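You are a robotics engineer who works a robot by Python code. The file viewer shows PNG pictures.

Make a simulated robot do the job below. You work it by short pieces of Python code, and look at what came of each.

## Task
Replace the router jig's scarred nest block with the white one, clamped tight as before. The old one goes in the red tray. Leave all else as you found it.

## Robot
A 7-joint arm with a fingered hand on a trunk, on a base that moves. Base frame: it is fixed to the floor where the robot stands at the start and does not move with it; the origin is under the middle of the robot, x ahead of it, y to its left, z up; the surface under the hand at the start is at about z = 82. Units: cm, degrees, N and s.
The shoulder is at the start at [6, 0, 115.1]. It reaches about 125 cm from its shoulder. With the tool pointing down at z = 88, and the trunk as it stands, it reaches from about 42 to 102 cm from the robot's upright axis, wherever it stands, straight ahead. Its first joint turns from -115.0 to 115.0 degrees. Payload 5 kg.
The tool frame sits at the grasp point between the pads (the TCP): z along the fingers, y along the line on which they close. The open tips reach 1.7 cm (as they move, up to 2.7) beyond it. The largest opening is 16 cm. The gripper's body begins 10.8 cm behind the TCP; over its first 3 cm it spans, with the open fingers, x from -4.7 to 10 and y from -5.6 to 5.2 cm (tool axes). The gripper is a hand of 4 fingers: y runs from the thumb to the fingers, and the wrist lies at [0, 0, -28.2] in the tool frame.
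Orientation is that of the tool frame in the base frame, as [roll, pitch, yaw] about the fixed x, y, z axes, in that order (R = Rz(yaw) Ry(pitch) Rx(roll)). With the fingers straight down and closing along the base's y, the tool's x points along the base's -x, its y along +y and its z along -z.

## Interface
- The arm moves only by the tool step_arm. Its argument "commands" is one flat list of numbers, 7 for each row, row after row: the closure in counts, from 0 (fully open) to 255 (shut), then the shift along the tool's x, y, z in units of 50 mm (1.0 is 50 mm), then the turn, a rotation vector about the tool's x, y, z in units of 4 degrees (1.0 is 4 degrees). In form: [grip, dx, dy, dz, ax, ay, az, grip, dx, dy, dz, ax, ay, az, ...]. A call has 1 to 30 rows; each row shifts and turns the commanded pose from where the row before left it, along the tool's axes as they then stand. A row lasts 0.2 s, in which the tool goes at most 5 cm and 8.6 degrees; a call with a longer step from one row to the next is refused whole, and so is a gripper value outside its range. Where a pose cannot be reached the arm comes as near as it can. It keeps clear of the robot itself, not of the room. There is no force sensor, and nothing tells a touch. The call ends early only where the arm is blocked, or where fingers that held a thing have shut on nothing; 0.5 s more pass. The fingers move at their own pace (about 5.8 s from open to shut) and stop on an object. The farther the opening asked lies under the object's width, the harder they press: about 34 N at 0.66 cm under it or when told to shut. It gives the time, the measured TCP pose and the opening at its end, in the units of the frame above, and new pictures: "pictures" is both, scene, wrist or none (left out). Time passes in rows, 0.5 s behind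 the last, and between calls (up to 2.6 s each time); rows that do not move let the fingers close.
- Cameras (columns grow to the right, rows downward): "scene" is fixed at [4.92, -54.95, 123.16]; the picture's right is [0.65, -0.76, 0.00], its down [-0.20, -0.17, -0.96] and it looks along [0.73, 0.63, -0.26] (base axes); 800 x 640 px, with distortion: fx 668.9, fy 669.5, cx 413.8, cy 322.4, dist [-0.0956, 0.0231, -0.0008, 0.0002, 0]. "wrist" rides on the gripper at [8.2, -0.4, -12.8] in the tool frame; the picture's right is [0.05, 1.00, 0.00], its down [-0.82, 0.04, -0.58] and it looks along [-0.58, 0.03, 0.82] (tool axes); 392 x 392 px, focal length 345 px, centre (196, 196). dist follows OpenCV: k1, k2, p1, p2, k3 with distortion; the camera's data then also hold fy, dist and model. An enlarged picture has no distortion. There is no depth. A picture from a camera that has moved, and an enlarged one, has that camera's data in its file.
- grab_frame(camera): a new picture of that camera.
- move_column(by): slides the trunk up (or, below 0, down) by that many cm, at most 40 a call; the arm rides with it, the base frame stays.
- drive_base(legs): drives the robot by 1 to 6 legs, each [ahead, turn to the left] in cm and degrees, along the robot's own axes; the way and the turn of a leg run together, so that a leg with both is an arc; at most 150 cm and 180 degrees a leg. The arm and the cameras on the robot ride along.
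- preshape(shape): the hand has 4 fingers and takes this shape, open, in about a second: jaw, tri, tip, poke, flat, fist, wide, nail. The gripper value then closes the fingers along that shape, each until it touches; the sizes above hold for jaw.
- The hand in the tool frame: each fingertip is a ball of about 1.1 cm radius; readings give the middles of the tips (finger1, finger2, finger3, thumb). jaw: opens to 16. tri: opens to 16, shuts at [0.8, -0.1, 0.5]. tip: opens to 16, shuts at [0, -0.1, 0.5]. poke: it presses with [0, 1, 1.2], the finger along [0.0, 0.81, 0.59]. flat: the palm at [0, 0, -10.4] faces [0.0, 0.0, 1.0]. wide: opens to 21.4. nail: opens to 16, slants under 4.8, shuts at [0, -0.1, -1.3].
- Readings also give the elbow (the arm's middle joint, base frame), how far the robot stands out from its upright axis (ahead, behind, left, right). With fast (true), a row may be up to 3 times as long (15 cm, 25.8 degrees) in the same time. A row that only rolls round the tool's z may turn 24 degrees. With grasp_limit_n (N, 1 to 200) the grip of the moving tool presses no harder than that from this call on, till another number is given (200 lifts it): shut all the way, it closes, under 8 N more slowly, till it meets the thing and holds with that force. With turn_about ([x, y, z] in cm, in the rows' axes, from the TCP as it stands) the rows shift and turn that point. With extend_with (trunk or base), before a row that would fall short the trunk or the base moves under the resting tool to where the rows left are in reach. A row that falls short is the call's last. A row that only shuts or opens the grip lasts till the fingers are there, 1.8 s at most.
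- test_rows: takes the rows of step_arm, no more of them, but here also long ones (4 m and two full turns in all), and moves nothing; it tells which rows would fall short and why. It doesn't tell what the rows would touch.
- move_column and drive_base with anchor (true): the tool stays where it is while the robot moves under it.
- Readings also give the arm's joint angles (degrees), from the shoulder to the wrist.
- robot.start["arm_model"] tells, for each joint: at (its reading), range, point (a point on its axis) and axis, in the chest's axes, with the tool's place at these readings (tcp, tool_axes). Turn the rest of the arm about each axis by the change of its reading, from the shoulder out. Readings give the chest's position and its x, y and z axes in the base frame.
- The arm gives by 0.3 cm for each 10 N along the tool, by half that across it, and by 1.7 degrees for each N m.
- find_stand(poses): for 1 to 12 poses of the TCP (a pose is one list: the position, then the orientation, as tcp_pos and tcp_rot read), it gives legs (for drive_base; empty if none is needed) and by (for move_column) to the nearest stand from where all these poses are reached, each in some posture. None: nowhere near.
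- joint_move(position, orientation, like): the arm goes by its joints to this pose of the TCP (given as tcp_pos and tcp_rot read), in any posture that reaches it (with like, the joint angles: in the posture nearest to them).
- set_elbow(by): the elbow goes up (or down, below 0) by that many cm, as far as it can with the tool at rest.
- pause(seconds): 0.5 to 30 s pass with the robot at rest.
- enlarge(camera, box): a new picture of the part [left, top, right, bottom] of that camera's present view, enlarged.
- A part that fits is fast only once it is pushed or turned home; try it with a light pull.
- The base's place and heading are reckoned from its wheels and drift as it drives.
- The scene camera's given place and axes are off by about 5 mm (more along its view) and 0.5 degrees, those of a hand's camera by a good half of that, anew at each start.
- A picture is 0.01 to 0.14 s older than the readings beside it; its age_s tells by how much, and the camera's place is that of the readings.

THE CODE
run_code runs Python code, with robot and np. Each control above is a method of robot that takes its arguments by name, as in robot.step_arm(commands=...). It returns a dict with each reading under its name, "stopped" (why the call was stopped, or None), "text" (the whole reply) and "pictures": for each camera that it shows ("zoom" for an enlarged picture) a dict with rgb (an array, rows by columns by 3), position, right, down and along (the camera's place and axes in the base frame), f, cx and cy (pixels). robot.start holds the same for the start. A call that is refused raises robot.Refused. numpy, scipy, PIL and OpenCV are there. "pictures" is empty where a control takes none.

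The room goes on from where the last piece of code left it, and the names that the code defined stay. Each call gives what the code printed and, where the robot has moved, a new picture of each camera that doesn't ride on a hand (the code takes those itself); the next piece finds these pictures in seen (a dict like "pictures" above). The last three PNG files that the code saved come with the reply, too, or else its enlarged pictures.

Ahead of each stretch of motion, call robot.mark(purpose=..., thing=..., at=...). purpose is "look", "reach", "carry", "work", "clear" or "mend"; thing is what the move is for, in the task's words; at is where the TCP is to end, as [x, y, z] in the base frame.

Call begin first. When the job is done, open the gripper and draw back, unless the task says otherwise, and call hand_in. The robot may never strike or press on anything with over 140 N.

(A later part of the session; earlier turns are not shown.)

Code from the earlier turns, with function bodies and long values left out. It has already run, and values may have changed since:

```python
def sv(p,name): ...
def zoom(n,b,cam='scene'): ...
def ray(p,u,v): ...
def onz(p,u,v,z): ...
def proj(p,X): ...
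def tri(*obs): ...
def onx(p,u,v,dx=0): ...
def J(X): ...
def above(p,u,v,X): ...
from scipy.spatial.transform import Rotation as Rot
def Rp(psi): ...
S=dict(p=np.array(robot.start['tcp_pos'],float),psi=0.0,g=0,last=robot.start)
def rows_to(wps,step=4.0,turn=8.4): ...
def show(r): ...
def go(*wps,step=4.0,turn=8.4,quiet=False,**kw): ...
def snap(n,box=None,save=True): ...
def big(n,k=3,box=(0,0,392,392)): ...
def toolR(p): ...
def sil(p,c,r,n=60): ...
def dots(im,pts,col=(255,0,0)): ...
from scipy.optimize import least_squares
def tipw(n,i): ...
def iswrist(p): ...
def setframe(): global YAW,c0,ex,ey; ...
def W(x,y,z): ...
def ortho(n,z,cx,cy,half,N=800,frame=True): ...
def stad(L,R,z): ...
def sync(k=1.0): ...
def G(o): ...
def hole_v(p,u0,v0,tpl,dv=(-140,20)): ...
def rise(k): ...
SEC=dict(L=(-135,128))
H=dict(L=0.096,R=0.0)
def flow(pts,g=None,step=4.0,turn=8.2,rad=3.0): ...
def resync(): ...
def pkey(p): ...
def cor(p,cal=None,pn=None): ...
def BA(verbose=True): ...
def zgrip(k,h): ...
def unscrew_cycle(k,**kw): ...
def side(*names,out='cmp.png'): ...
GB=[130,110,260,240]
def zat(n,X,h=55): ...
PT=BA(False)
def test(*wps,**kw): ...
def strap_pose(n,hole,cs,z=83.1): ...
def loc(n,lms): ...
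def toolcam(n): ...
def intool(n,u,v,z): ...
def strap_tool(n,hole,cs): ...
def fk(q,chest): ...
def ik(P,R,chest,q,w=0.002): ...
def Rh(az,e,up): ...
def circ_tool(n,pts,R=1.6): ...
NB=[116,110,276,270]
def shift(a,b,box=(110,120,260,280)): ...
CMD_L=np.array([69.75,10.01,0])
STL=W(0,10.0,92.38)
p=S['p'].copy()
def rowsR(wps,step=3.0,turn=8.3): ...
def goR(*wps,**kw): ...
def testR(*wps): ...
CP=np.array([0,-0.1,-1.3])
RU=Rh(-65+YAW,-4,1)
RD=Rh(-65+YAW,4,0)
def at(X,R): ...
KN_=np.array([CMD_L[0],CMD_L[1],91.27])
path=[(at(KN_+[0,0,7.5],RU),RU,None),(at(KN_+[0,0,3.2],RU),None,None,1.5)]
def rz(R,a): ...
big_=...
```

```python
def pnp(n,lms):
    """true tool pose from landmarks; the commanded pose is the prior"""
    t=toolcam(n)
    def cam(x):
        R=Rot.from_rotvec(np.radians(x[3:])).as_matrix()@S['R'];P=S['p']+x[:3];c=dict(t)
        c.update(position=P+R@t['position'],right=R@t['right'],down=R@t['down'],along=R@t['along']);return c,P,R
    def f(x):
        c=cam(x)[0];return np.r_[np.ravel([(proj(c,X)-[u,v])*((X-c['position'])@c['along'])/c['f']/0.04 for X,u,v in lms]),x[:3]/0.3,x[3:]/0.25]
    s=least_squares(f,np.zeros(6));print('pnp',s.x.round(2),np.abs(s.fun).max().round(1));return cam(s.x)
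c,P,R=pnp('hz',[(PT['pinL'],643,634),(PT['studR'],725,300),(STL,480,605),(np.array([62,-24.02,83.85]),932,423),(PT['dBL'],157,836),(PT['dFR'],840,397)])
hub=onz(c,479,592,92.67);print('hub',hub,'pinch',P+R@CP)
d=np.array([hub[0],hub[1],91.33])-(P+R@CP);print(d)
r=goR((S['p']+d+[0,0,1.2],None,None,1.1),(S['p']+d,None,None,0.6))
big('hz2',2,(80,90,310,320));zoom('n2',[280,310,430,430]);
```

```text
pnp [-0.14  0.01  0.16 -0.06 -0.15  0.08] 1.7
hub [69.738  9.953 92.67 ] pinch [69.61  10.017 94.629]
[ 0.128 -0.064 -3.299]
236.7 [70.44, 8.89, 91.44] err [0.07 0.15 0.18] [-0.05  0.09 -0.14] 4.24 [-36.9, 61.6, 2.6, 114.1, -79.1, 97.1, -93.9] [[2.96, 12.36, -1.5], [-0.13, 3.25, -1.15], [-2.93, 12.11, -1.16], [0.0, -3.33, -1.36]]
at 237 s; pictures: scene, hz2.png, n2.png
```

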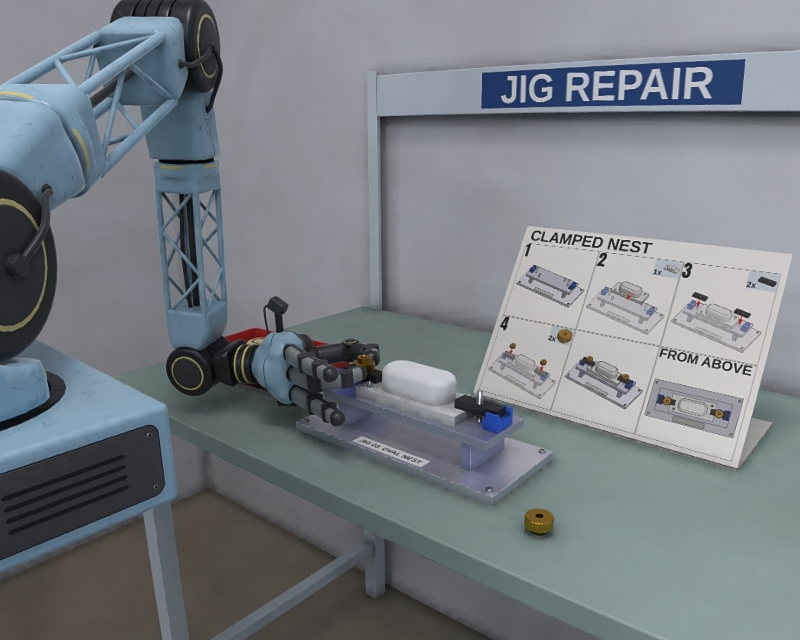

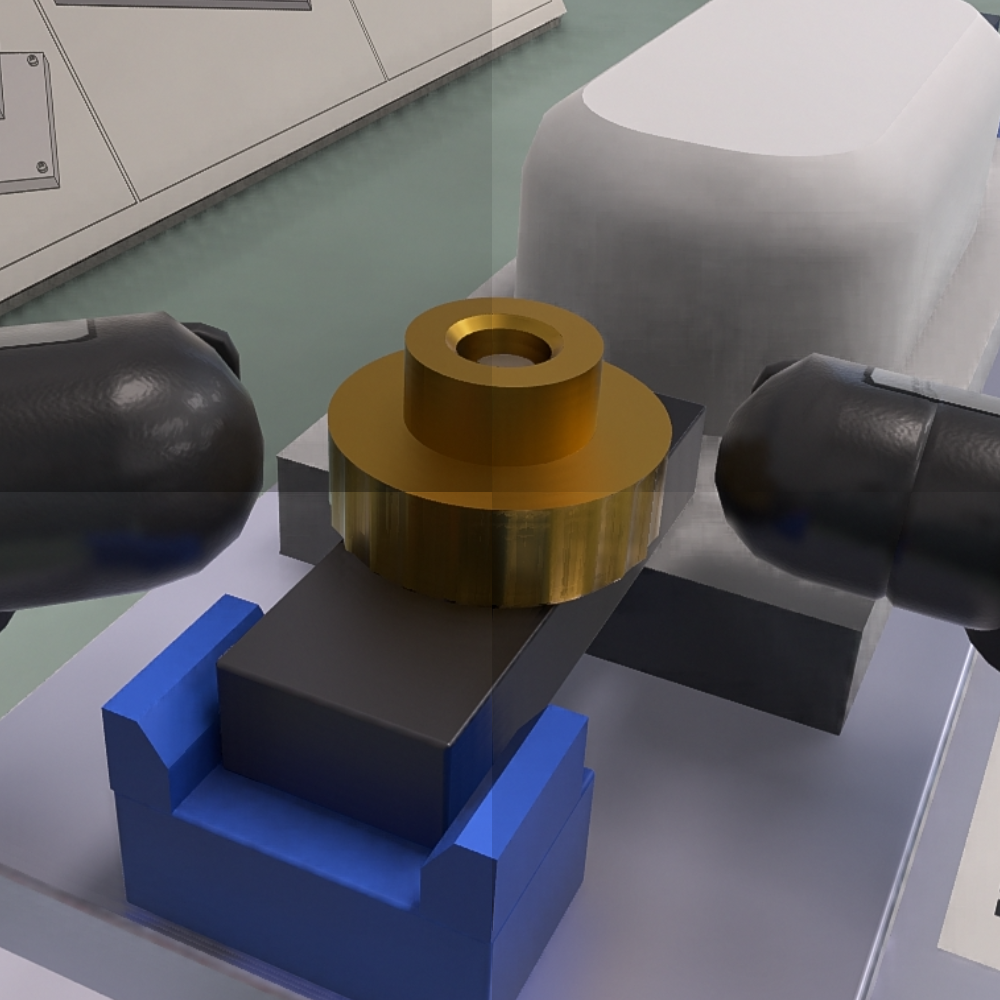

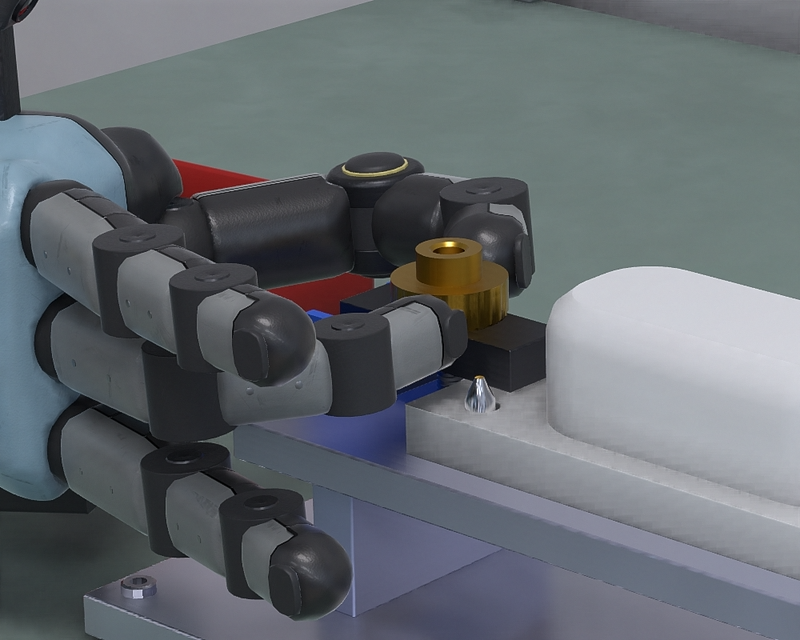

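```python
r=goR((S['p']+S['R']@[0,0.11,0],None,None),(None,None,255),grasp_limit_n=15)
snap('k1',NB,False)
robot.mark(purpose='mend',thing='left thumb nut: turn it over',at=[float(v) for v in at(KN_+[0,0,2],RD)])
r=goR((S['p']+[0,0,1.2],None,None,0.4))
snap('k2',NB,False);print(shift('k1','k2'))
if np.linalg.norm(shift('k1','k2')[0])<5:
    r=goR((S['p']+[0,0,0.7],None,None,0.35))
snap('k3',NB,False);print(shift('k2','k3'));side('k1','k2','k3');zoom('n2',[320,330,410,402]);
```

```text
238.4 [70.3, 8.63, 91.37] err [ 0.03 -0.06  0.11] [-0.15  0.08 -0.05] 2.67 [-36.8, 61.6, 2.6, 114.3, -79.1, 97.0, -93.7] [[3.06, 11.24, -0.62], [0.03, 2.25, -1.18], [-3.07, 11.26, -0.56], [0.08, -2.58, -1.44]]
239.5 [70.26, 8.72, 92.58] err [-0.01  0.03  0.12] [-0.06  0.12  0.05] 2.59 [-36.9, 60.2, 2.6, 115.1, -79.0, 97.1, -94.3] [[3.01, 9.53, 0.37], [0.01, 2.29, -1.22], [-2.97, 9.46, 0.37], [0.06, -2.6, -1.45]]
((2.084399627838266, -0.06257976781905938), 0.816668913602829)
240.2 [70.38, 8.78, 93.2] err [0.11 0.09 0.04] [-0.06  0.12  0.05] 2.59 [-37.0, 59.5, 2.5, 115.5, -79.0, 97.1, -94.7] [[3.01, 9.53, 0.37], [0.01, 2.29, -1.22], [-2.97, 9.46, 0.37], [0.06, -2.6, -1.45]]
((-0.16436546233541094, -0.010841475221667451), 0.9928575227657954)
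at 240 s; pictures: scene, cmp.png, n2.png
```

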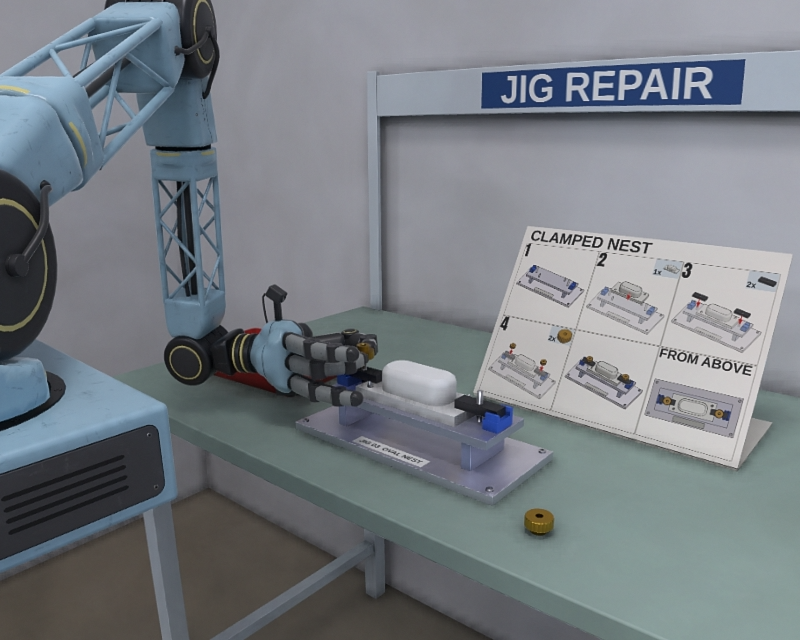

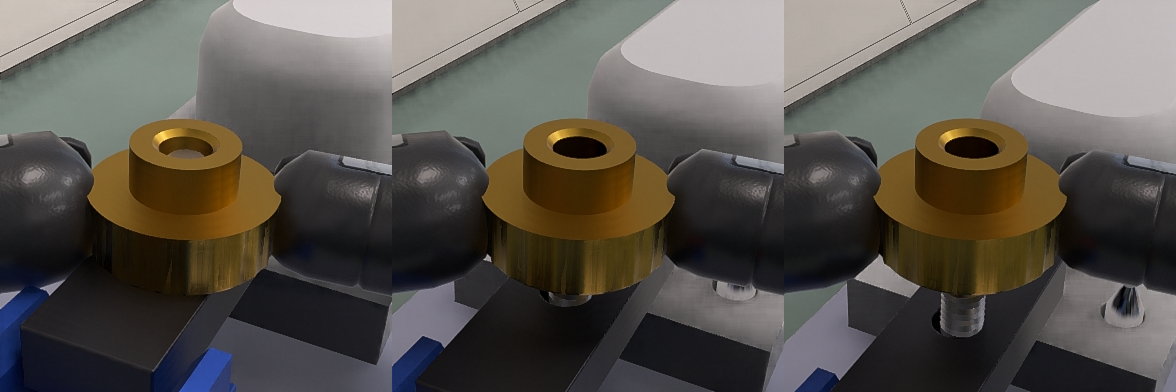

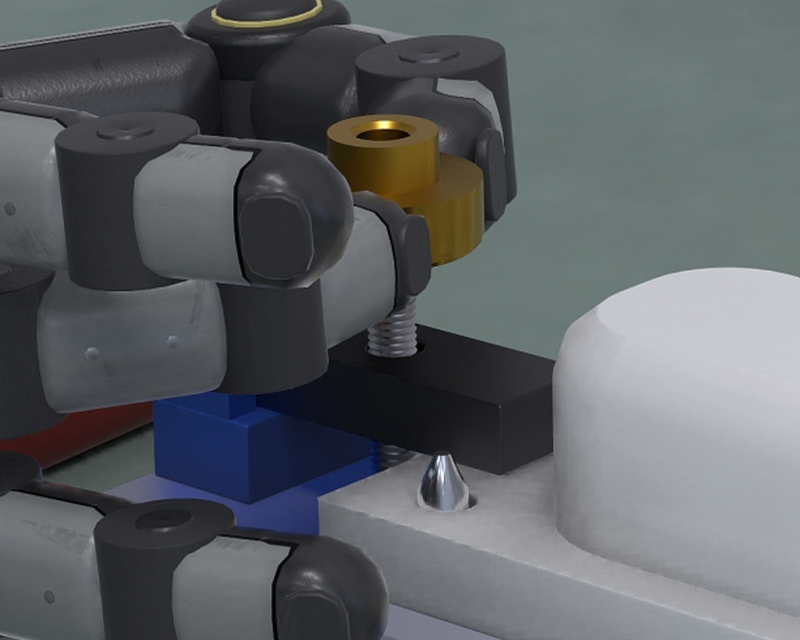

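```python
BOXES={'table':([-17,-100,0],[60,60,81.9]),'plate':([-7.5,-17,81],[7.5,17,83.5]),'deck':([-4.5,-14.05,83],[4.5,14.05,88.15]),'flange':([-3.5,-8.5,88],[3.5,8.5,90.4]),'boss':([-2.5,-5.7,89],[2.5,5.7,93]),'clampL':([-1.8,6.8,88],[1.8,14,90.75]),'tray':([-2.4,26.3,81],[16.5,53,87.1])}
SPH={'sp1':([3,9.5,.5],1.3),'sp3':([-3,9.5,.5],1.3),'sp1o':([3,12.4,-1.4],1.3),'sp3o':([-3,12.4,-1.4],1.3),'sp1m':([3,8.5,-4.5],1.6),'sp3m':([-3,8.5,-4.5],1.6),'thk':([0,-7.6,-5],2),'cam1':([9.5,-1.5,-14],1.1),'cam2':([9.5,.7,-14],1.1),'palm':([0,0,-13.5],6.5),'wrist':([0,0,-28.2],6.5)}
def clear(poses):
    worst={}
    for i,(P,R) in enumerate(poses):
        for k,(c,r_) in SPH.items():
            X=J(P+R@np.array(c,float))
            for b,(lo,hi) in BOXES.items():
                d=np.linalg.norm(np.maximum(0,np.maximum(np.array(lo)-X,X-np.array(hi))))-r_
                if d<worst.get(k,(99,))[0]: worst[k]=(round(float(d),1),b,i)
    print(worst)
Q=S['p']+S['R']@CP;print(Q)
RM=Rh(-65+YAW,0,1)
path=[(S['p']+[0,0,2.3],None,None,1.2),(at([66,18,99],rz(RM,30)),rz(RM,30),None,2.5),(None,rz(RM,150),None,None,15),(at([Q[0],Q[1],97],RD),RD,None,2.5),(at([Q[0],Q[1],94.25],RD),None,None,1.0)]
rows,_,_,_,poses=rowsR(path+[(at([Q[0],Q[1],93.0],RD),None,None)]);clear(poses);testR(*path)
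```

```text
[69.78   9.897 93.071]
{'sp1': (0.7, 'deck', 9), 'sp3': (0.6, 'deck', 7), 'sp1o': (1.7, 'plate', 9), 'sp3o': (1.6, 'plate', 8), 'sp1m': (2.2, 'deck', 21), 'sp3m': (3.6, 'tray', 9), 'thk': (3.3, 'clampL', 0), 'cam1': (1.4, 'table', 21), 'cam2': (1.4, 'table', 21), 'palm': (1.6, 'clampL', 0), 'wrist': (3.9, 'table', 0)}
21 every row is in reach
fingertips at the last pose, as now bent (base frame): [[79.1, 12.9, 91.3], [72.0, 10.9, 94.4], [79.2, 12.5, 97.2], [67.5, 8.9, 94.4]]
0 [-37.  58.   3. 116. -79.  97. -95.] 0.0 elbow [ 52.  27. 138.] wrist [57.7 33.8 92.4]
4 [-42.  53.   5. 116. -73.  98. -77.] 0.0 elbow [ 48.  29. 142.] wrist [54.9 40.  97.6]
8 [-47.  52.   1. 115. -69.  95. -27.] 0.0 elbow [ 44.  31. 143.] wrist [53.9 42.  99. ]
12 [-53.  52.  -6. 115. -67.  91.  31.] 0.0 elbow [ 42.  33. 143.] wrist [53.9 42.  98.9]
16 [-52.  52. -12. 118. -70.  81.  69.] 0.0 elbow [ 43.  32. 143.] wrist [56.9 36.  98.9]
20 [-51.  55. -14. 118. -71.  78.  79.] 0.0 elbow [ 44.  33. 140.] wrist [57.8 33.9 96.1]
at 240 s; pictures: scene
```

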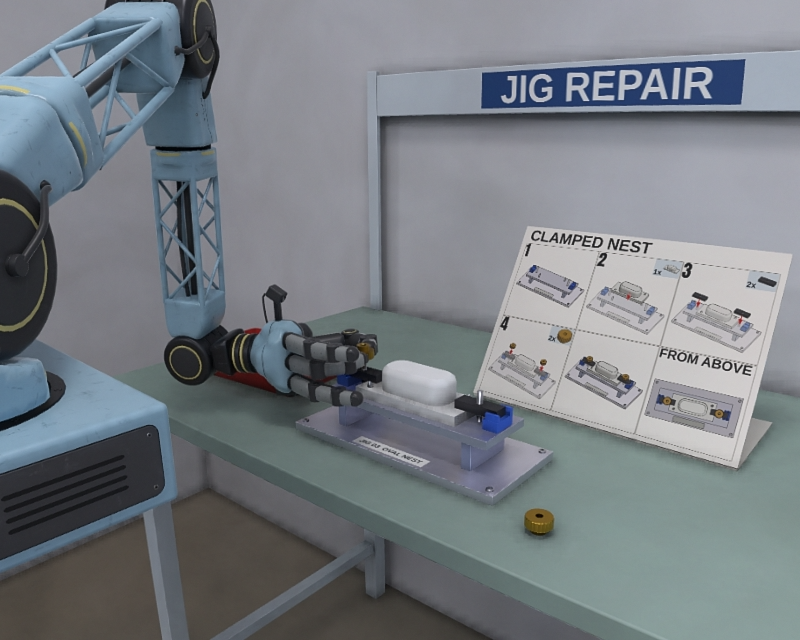

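```python
path=[(S['p']+[0,0,2.3],None,None,1.2),(at([66,18,101.2],rz(RM,33)),rz(RM,33),None,2.5),(None,rz(RM,147),None,None,15),(at([Q[0],Q[1],97],RD),RD,None,2.5),(at([Q[0],Q[1],94.25],RD),None,None,1.0)]
clear(rowsR(path)[4])
r=goR(*path)
snap('k4',NB,False);print(shift('k3','k4'));big('hd');zoom('n2',[320,330,410,402]);side('k3','k4')
```

```text
{'sp1': (1.4, 'clampL', 11), 'sp3': (1.5, 'clampL', 9), 'sp1o': (2.2, 'deck', 10), 'sp3o': (2.2, 'deck', 8), 'sp1m': (3.0, 'deck', 22), 'sp3m': (3.7, 'deck', 0), 'thk': (3.3, 'clampL', 0), 'cam1': (2.7, 'table', 22), 'cam2': (2.7, 'table', 22), 'palm': (1.6, 'clampL', 0), 'wrist': (3.9, 'table', 0)}
245.1 [70.46, 8.8, 94.32] err [0.01 0.02 0.16] [-0.19  0.34 -0.03] 2.58 [-49.8, 54.5, -12.2, 117.9, -71.9, 78.9, 78.9] [[3.01, 9.34, 0.37], [0.01, 2.29, -1.22], [-2.97, 9.46, 0.37], [0.04, -2.63, -1.54]]
((0.35842140252701427, -1.4488317554169754), 0.4157196846008301)
at 245 s; pictures: scene, hd.png, n2.png, cmp.png
```

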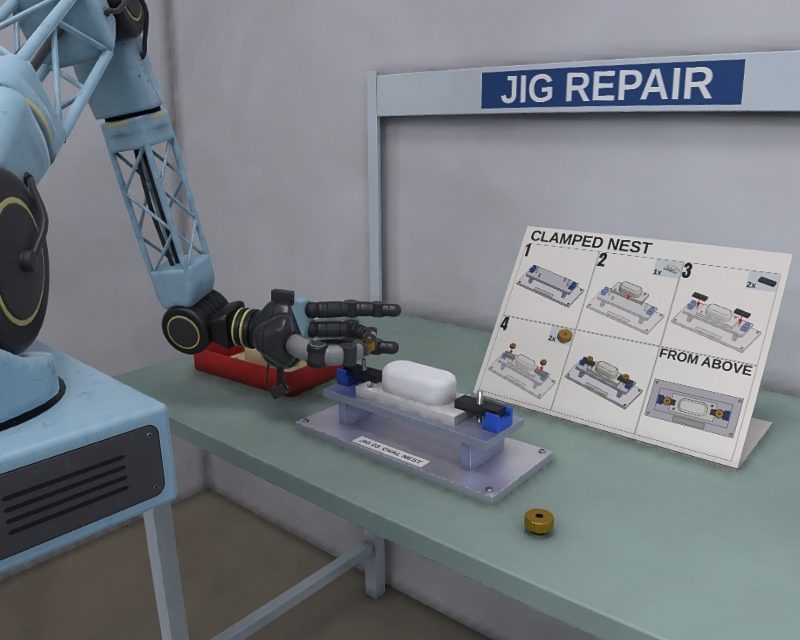

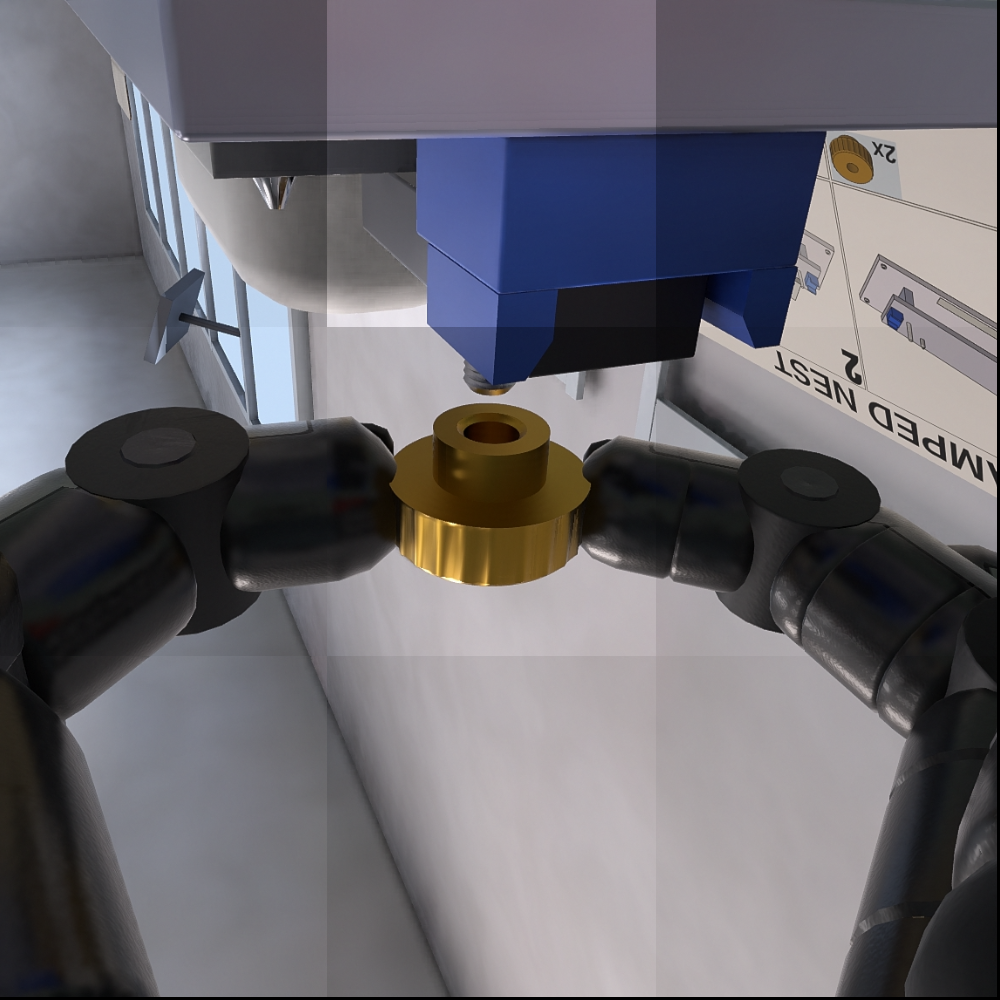

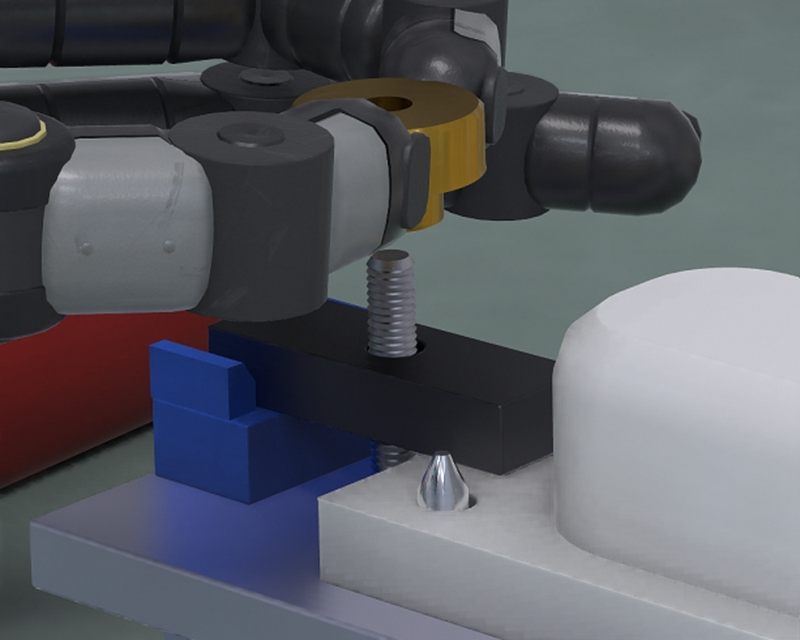

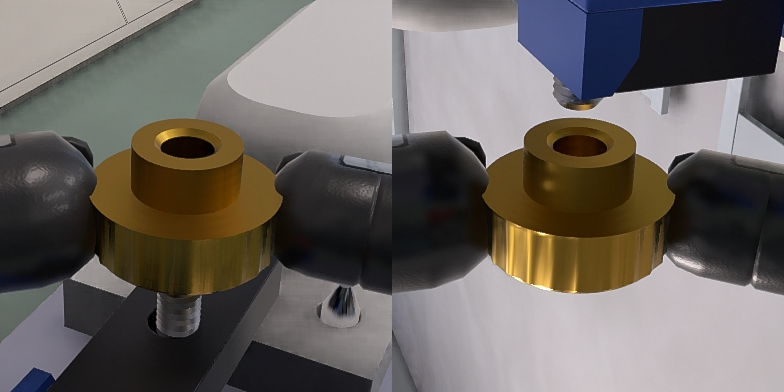

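```python
p=S['p']+S['R']@np.array([0,-0.05,0.05])
r=goR((p-[0,0,0.4],None,None),(p-[0,0,1.4],None,None,0.25))
snap('k5',NB,False);print(shift('k4','k5'));side('k4','k5');zoom('n2',[320,330,410,402]);zoom('n3',[230,330,350,426]);
print(proj(cor('n3'),S['p']+S['R']@[10.5,-.4,-14.2]),proj(cor('n3'),(S['p']+S['R']@[10.5,-.4,-14.2])*[1,1,0]+[0,0,81.9]))
```

```text
246.4 [70.46, 8.71, 92.92] err [ 0.03 -0.01  0.16] [ 0.13 -0.03 -0.04] 2.58 [-49.8, 56.1, -12.2, 117.4, -71.8, 78.4, 80.3] [[3.01, 9.34, 0.37], [0.01, 2.29, -1.22], [-2.97, 9.46, 0.37], [0.04, -2.63, -1.54]]
((-0.049303569043686934, 0.11002971108501924), 0.4968913253148397)
[339.068 524.469] [342.307 579.437]
at 246 s; pictures: scene, cmp.png, n2.png, n3.png
```

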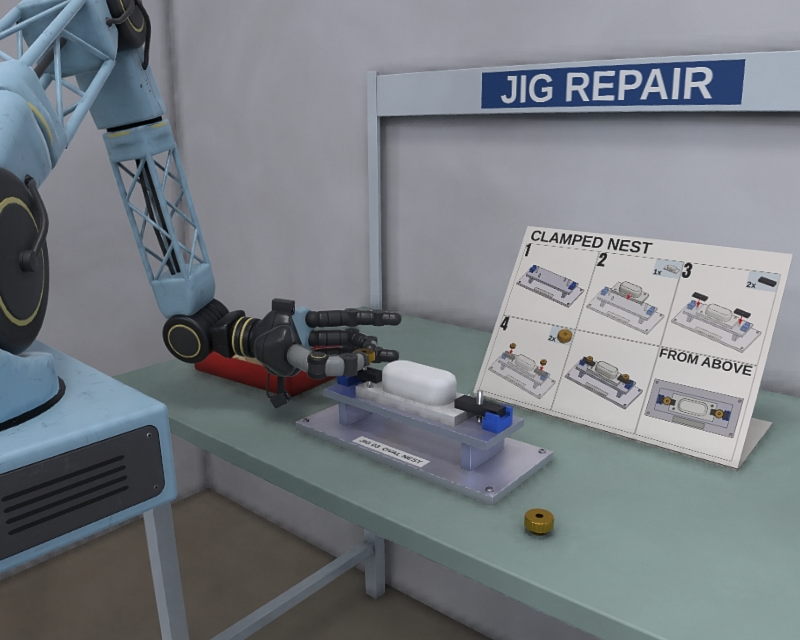

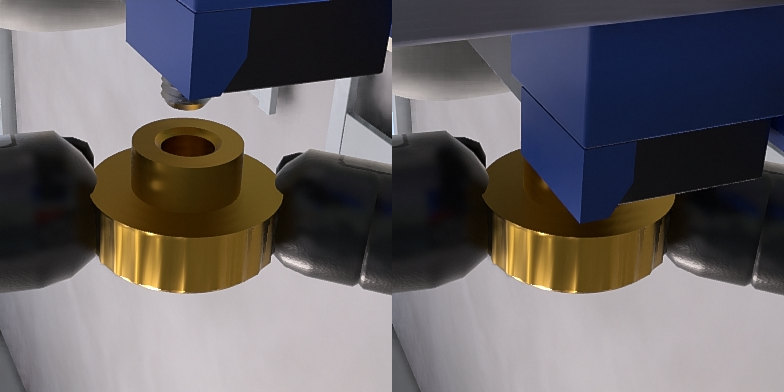

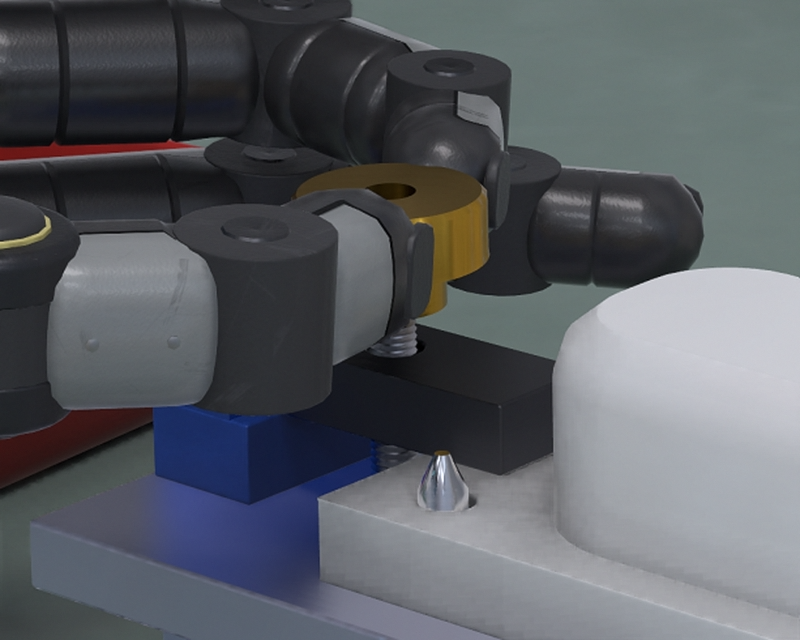

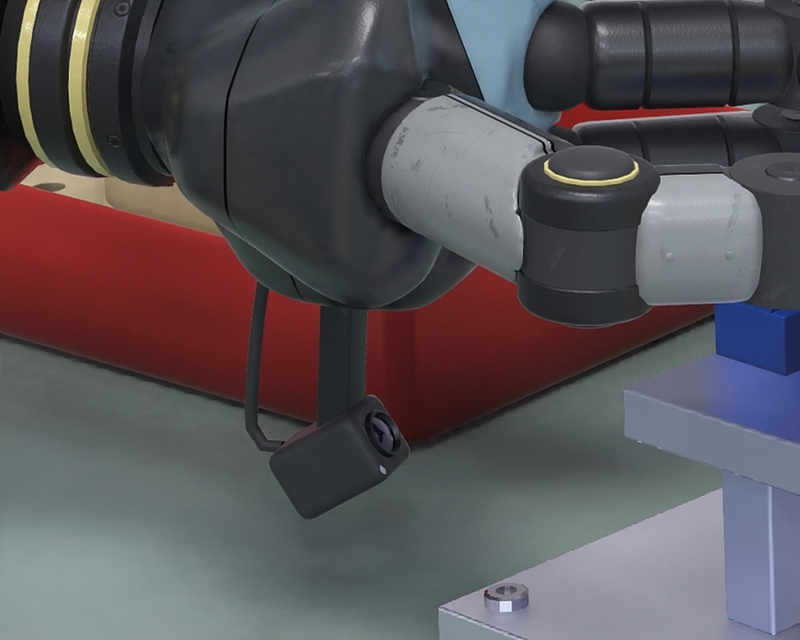

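```python
p=S['p'].copy()
r=goR((p-[0,0,0.25],None,None),(None,None,G(4.4)),(p+[0,0,5.5],None,None,2.0))
print(rise('L'))
robot.mark(purpose='reach',thing='left thumb nut of the jig',at=[CMD_L[0],CMD_L[1],93.05])
r=robot.preshape(shape='tip');S['g']=0;S['last']=r
az=-65+YAW;p0=S['p'].copy();p1=np.array([CMD_L[0],CMD_L[1],97.5]);N=13;path=[]
for i in range(1,N+1):
    s=i/N;path.append((p0+(p1-p0)*s+[0,0,1.5*np.sin(np.pi*s)],rz(Rh(az,4+(85.9999)*np.sin(s*1.2)/np.sin(1.2),0),-42*s*s),G(4.0),4,8.5))
path[-1]=(p1,Rp(az+42),G(4.0),4,8.5)
path+=[(None,Rp(128),None,None,22)]
rows,_,_,_,poses=rowsR(path);clear(poses);testR(*path);print(np.linalg.norm(np.array(rows)[:,4:],axis=1)*4)
```

```text
249.1 [70.57, 8.86, 98.28] err [0.14 0.14 0.02] [0.2  0.04 0.16] 4.28 [-50.5, 49.7, -13.3, 119.9, -72.1, 79.2, 76.5] [[2.99, 12.49, -1.47], [0.01, 3.27, -1.2], [-2.99, 12.51, -1.53], [0.02, -3.53, -1.34]]
(0.502, -1, 0.97)
{'sp1': (3.9, 'boss', 20), 'sp3': (6.8, 'boss', 20), 'sp1o': (6.9, 'boss', 20), 'sp3o': (9.7, 'boss', 20), 'sp1m': (5.9, 'clampL', 0), 'sp3m': (9.4, 'boss', 20), 'thk': (7.5, 'boss', 0), 'cam1': (6.5, 'tray', 0), 'cam2': (4.8, 'tray', 0), 'palm': (5.7, 'clampL', 0), 'wrist': (11.2, 'tray', 0)}
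21 every row is in reach
fingertips at the last pose, as now bent (base frame): [[61.8, -0.1, 99.1], [62.7, 4.5, 96.9], [58.1, 4.7, 99.1], [76.7, 15.4, 97.0]]
0 [-50.  47. -12. 121. -72.  77.  75.] 0.0 elbow [ 43.  29. 146.] wrist [ 57.9  33.7 102.4]
4 [-39.  30.  -6. 124. -64.  57.  55.] 0.0 elbow [ 39.  18. 156.] wrist [ 60.2  29.2 116.3]
8 [-18.  22.   5. 123. -41.  41.  13.] 0.01 elbow [ 37.   7. 160.] wrist [ 64.9  19.7 125. ]
12 [  5.  23.  21. 121. -18.  38. -34.] 0.01 elbow [ 39.  -1. 160.] wrist [ 69.   11.4 126. ]
16 [ 23.  28.  40. 120. -27.  41. -98.] 0.01 elbow [ 41.  -8. 158.] wrist [ 69.7  10.  125.7]
20 [  38.   38.   62.  120.  -45.   50. -167.] 0.01 elbow [ 44. -17. 153.] wrist [ 69.8  10.  125.7]
[ 4.254  4.254  8.466  8.381  8.259  8.104  7.926  7.733  7.539  7.358
  7.206  7.102  7.063  7.105 21.337 21.337 21.337 21.337 21.337 21.337
 21.337]
at 250 s; pictures: scene, mL.png
```

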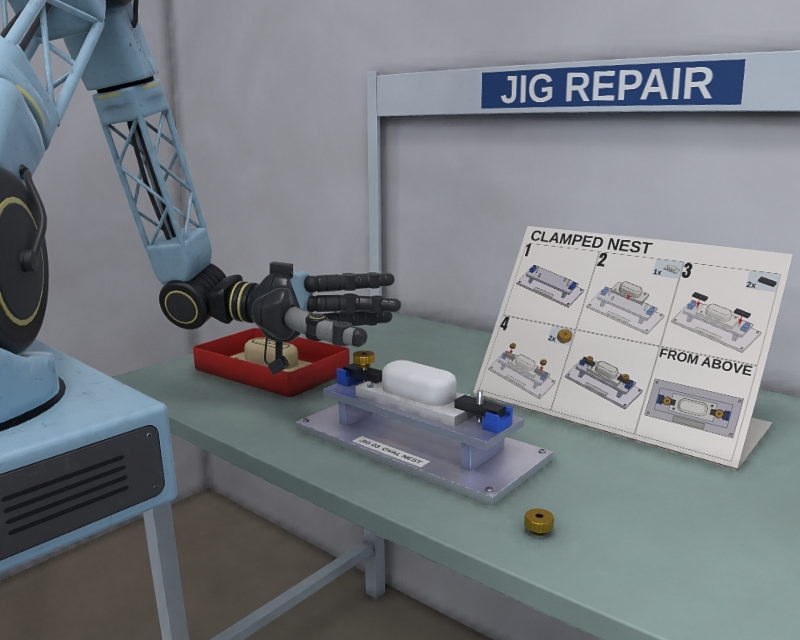

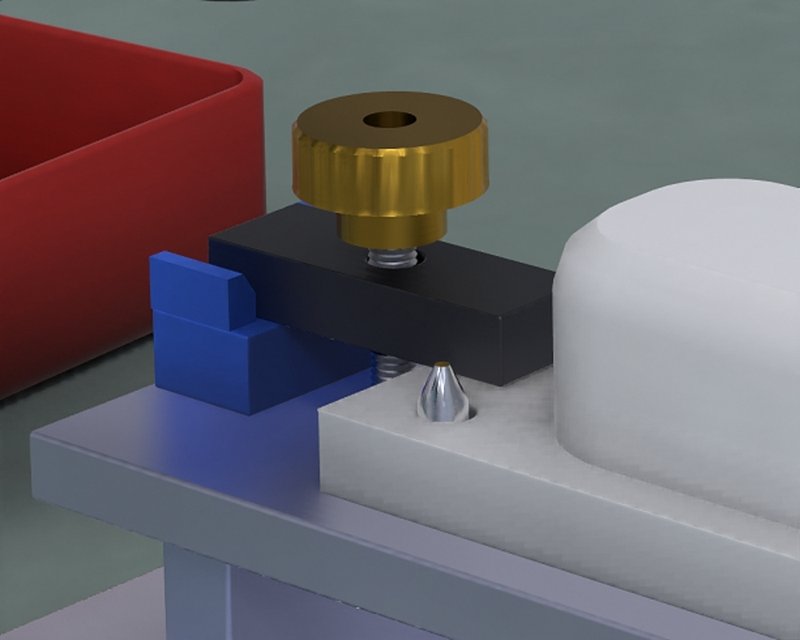

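```python
r=goR(*path,([CMD_L[0],CMD_L[1],95.0],None,None,1.3),([CMD_L[0],CMD_L[1],93.05],None,None,0.7))
S['psi']=128.0
snap('g1',GB);print(intool('g1',196,216,-0.05))
```

```text
255.6 [69.79, 10.05, 93.04] err [ 0.04  0.04 -0.01] [-0.02 -0.14  0.  ] 4.15 [36.5, 43.2, 60.2, 120.9, -53.0, 48.2, -161.2] [[2.99, 12.49, -1.47], [-0.01, 3.14, 0.67], [-3.03, 12.39, -1.46], [-0.03, -3.29, 0.36]]
[-0.098  0.047 -0.05 ]
at 256 s; pictures: scene, g1.png
```

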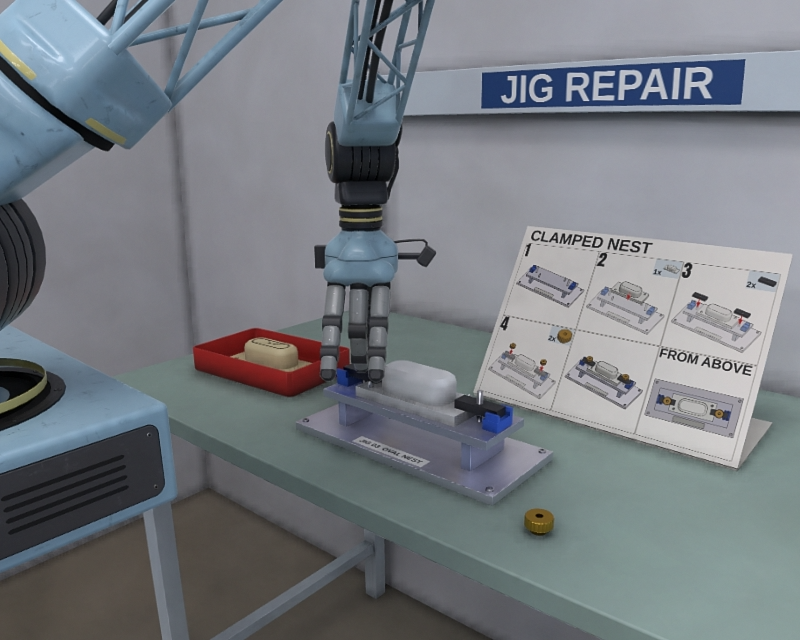

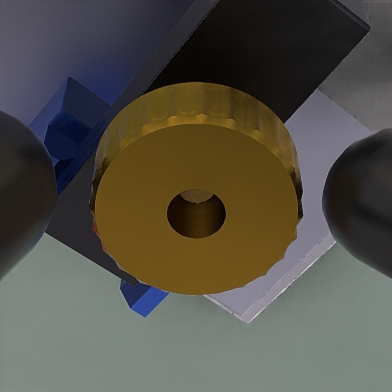

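```python
CL=S['p']+Rp(128)@np.array([-0.05,0.04,0]);CM=dict(L=CL)
robot.mark(purpose='work',thing='left thumb nut: screw down',at=[CL[0],CL[1],92.75])
r=go(([CL[0],CL[1],93.05],None,None),(None,None,G(2.45)),([CL[0],CL[1],92.78],None,None),(None,-135,None,None,23.95),grasp_limit_n=20)
print(rise('L'));snap('g1',GB);
```

```text
t 259.8 pos [69.8, 9.98, 92.95] rot [-179.9, 0.2, 44.4] err [ 0.11 -0.04  0.17] -0.6 psi -135 open 2.85 j7 53.6 tips [-0.05, 2.33, 0.49] [0.02, -2.44, 0.27] stop None
(0.411, -1, 0.96)
at 260 s; pictures: scene, mL.png, g1.png
```

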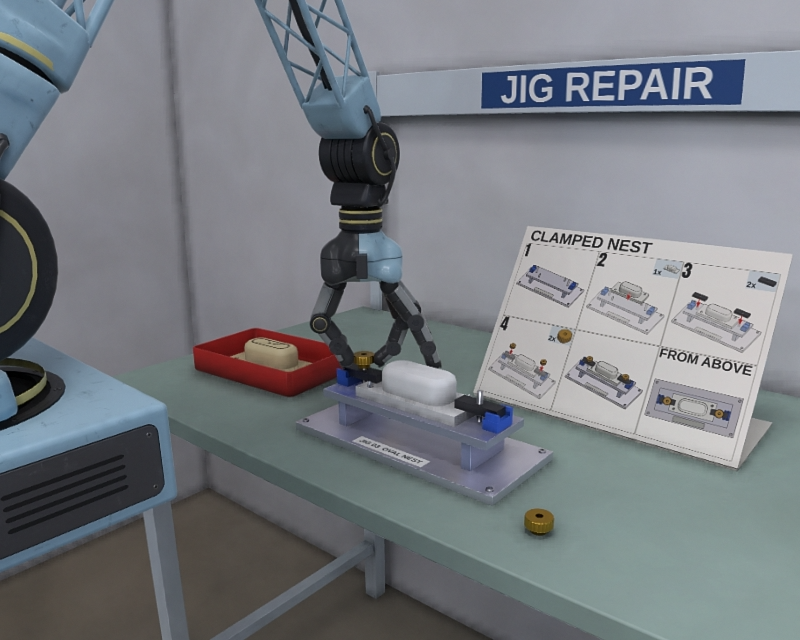

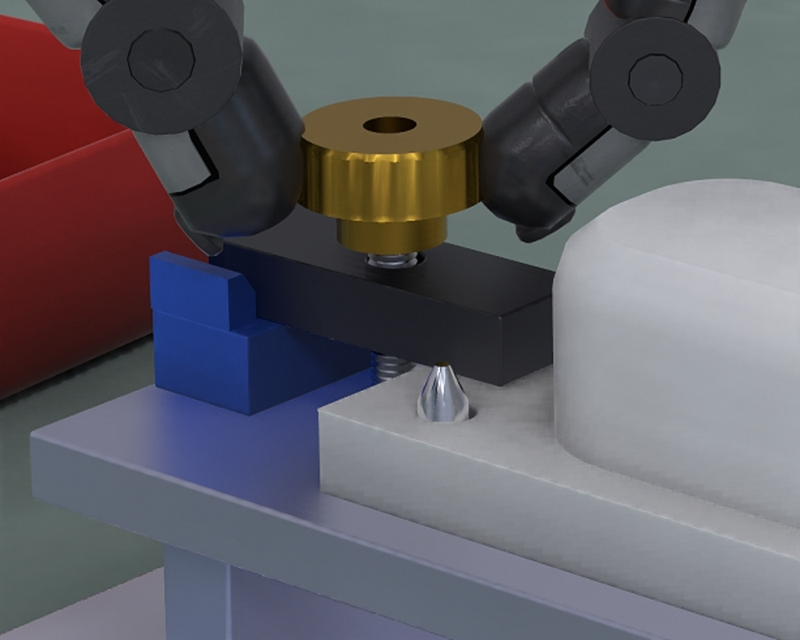

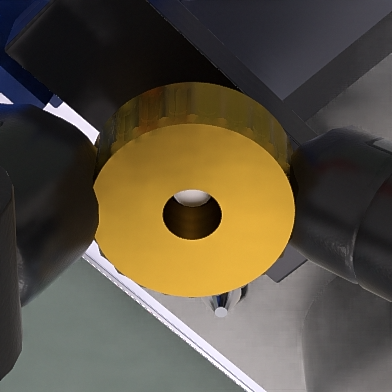

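```python
H['L']=0.411
def back(k):
    C=CM[k];a,b=SEC[k];z=max(92.73,92.65+H[k]-0.15)
    return [(None,None,G(3.8)),([C[0],C[1],93.15],None,None),(None,b,None,None,23.95),([C[0],C[1],z],None,None)]
def screw_cycle(k,**kw):
    a,b=SEC[k];h=H[k]-0.125*(b-a)/360
    r=go(*back(k),(None,None,G(2.45)),(None,a,None,None,23.95),quiet=True,**kw);m=rise(k)
    print(r['t'],'expected',round(h,3),'measured',m,r['tcp_pos'],r['tcp_rot'],r['opening'],r['joint angles'][6])
    if m[2]>0.8:H[k]=m[0]
    return m[2]>0.8 and abs(m[0]-h)<0.02
for i in range(4):
    if not screw_cycle('L'): break
snap('g1',GB);
```

```text
267.7 expected 0.32 measured (0.321, 0, 0.96) [69.8, 10.0, 92.97] [-179.7, -0.1, 44.4] 2.75 52.9
275.7 expected 0.23 measured (0.228, 0, 0.97) [69.66, 9.98, 92.85] [179.9, -0.1, 44.4] 2.72 53.8
283.7 expected 0.137 measured (0.137, 0, 0.98) [69.66, 9.9, 92.67] [180.0, 0.0, 44.5] 2.68 52.8
291.7 expected 0.046 measured (0.047, 0, 0.99) [69.68, 9.93, 92.65] [179.9, 0.1, 44.5] 2.64 52.7
at 292 s; pictures: scene, mL.png, g1.png
```

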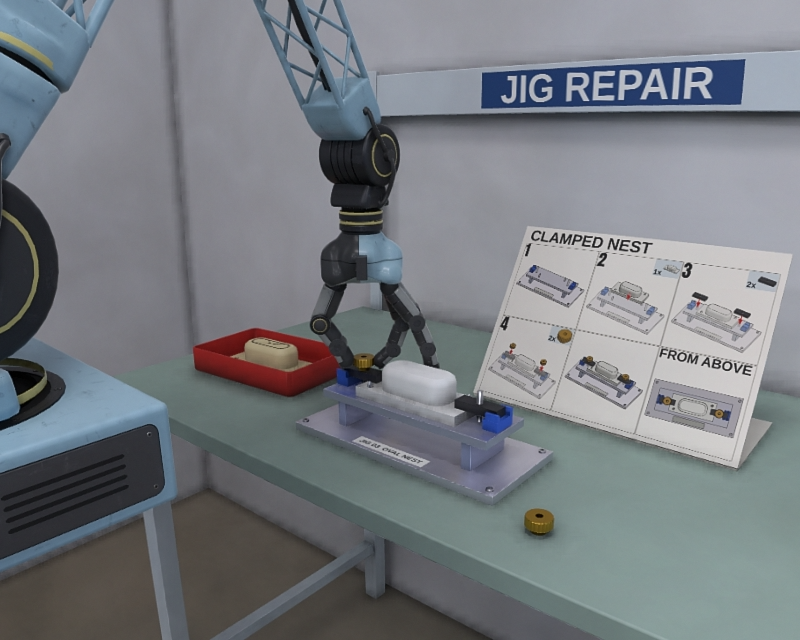

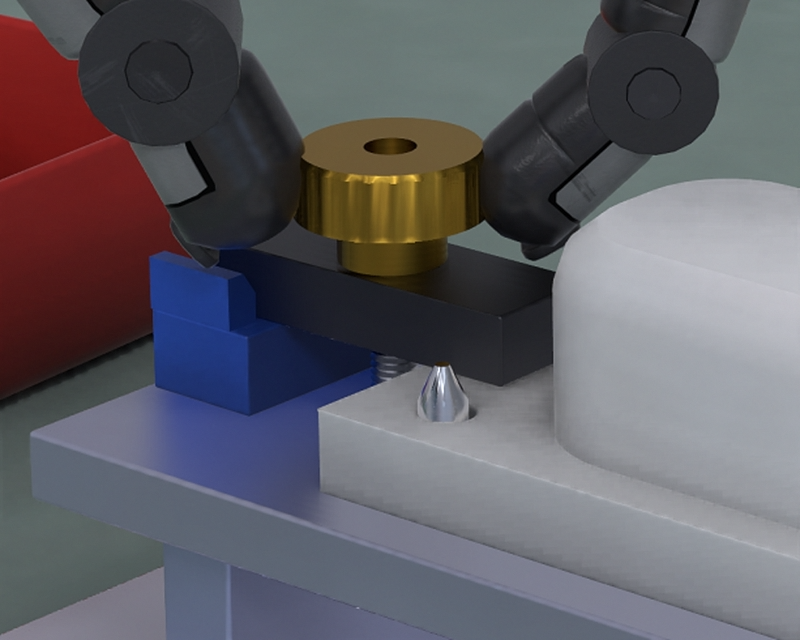

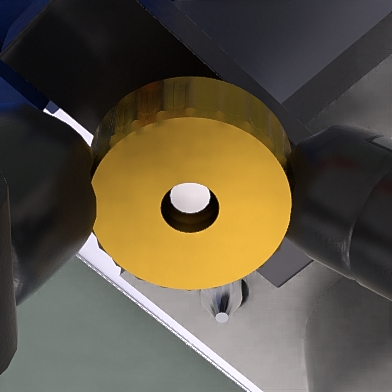

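```python
robot.mark(purpose='work',thing='left thumb nut: tighten',at=[CL[0],CL[1],92.65])
C=CM['L']
r=go((None,None,G(3.8)),([C[0],C[1],93.15],None,None),(None,40,None,None,23.95),([C[0],C[1],92.62],None,None),(None,None,255),(None,-60,None,None,20),grasp_limit_n=200)
snap('t0',GB,False)
r=go((None,-90,None,None,8))
snap('t1',GB,False);side('t0','t1');print(rise('L'))
```

```text
t 297.6 pos [69.76, 10.07, 92.71] rot [179.6, -0.3, 119.6] err [0.07 0.05 0.09] -0.4 psi -60 open 2.65 j7 -8.8 tips [-0.03, 2.2, 0.61] [0.02, -2.46, 0.3] stop None
t 298.8 pos [69.76, 10.07, 92.69] rot [-180.0, 0.1, 89.9] err [0.07 0.05 0.07] -0.1 psi -90 open 2.63 j7 15.6 tips [-0.03, 2.2, 0.61] [0.02, -2.46, 0.3] stop None
(0.002, 0, 0.98)
at 299 s; pictures: scene, cmp.png, mL.png
```

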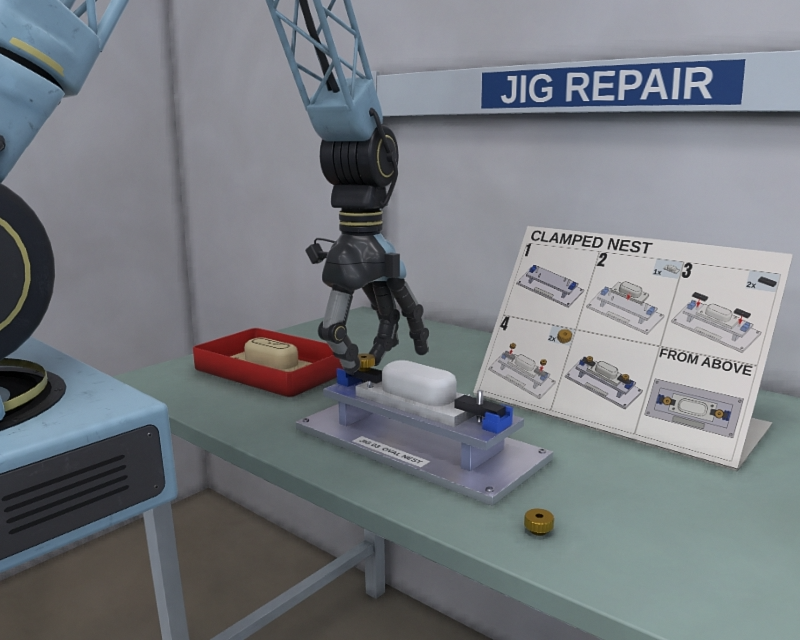

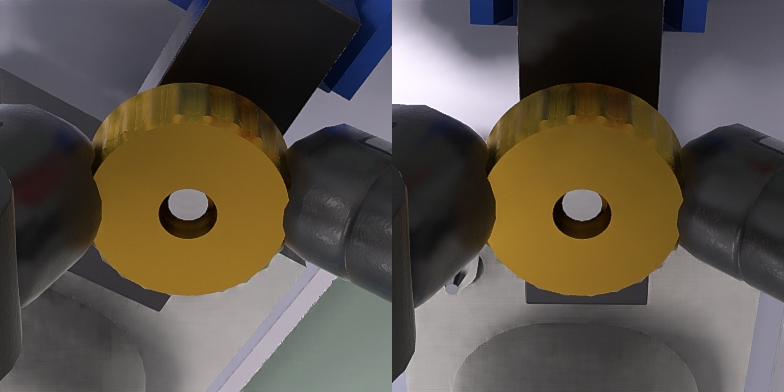

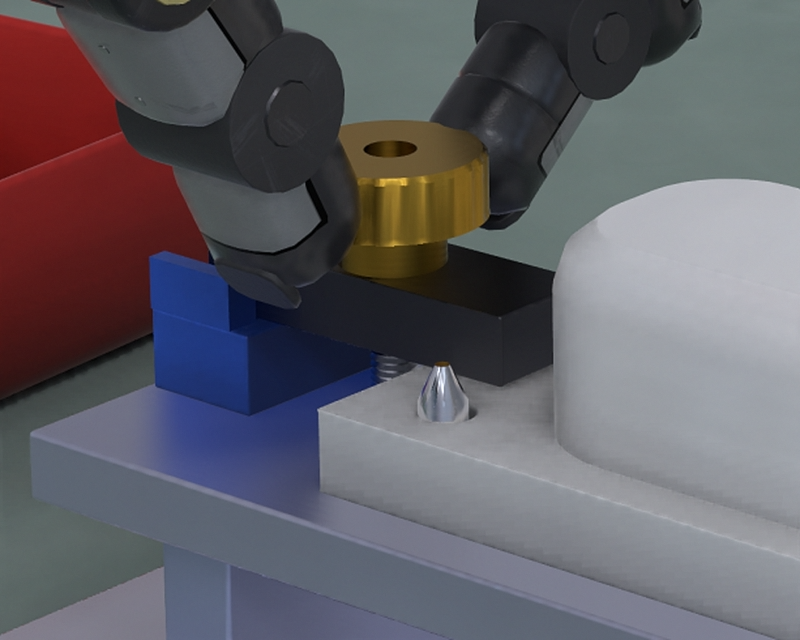

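```python
KB=[155,135,231,211]
snap('u1',KB,False)
r=go((None,-100,None,None,5))
snap('u2',KB,False);side('u1','u2');print(rise('L'))
```

```text
t 299.7 pos [69.74, 10.08, 92.69] rot [179.9, 0.2, 80.1] err [0.05 0.06 0.07] 0.1 psi -100 open 2.62 j7 23.6 tips [-0.03, 2.2, 0.61] [0.02, -2.46, 0.3] stop None
(-0.001, 0, 0.98)
at 300 s; pictures: scene, cmp.png, mL.png
```

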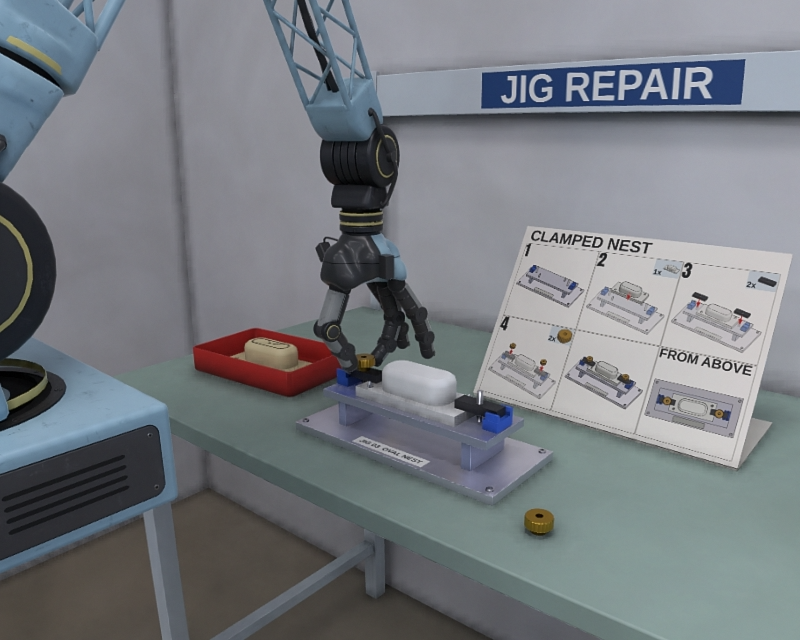

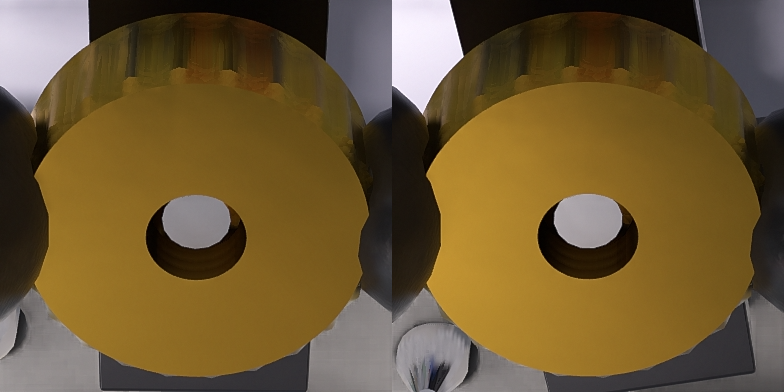

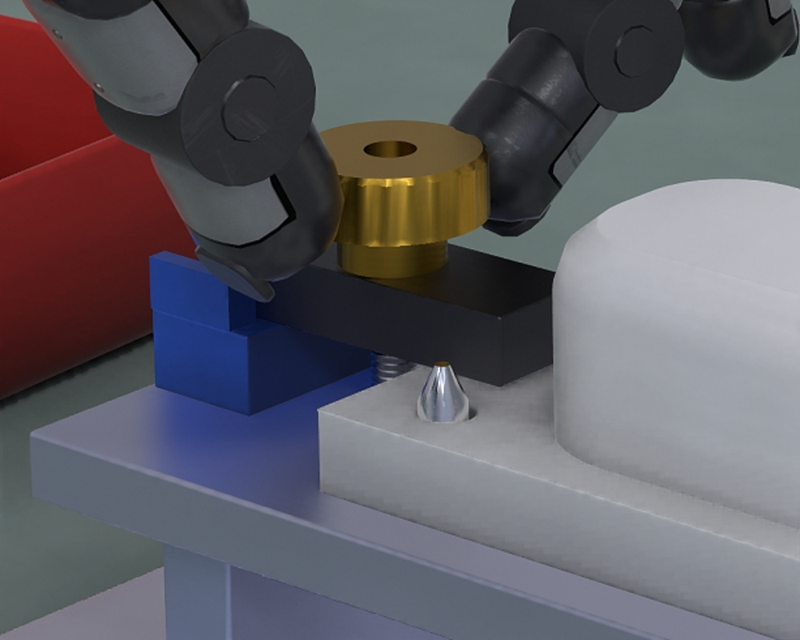

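```python
r=go((None,-110,None,None,5))
snap('u3',KB,False);side('u1','u2','u3');print(rise('L'))
```

```text
t 300.5 pos [69.75, 10.06, 92.69] rot [179.8, 0.2, 70.2] err [0.06 0.04 0.07] 0.2 psi -110 open 2.61 j7 31.7 tips [-0.03, 2.2, 0.61] [0.02, -2.46, 0.3] stop None
(-0.004, 0, 0.98)
at 300 s; pictures: scene, cmp.png, mL.png
```

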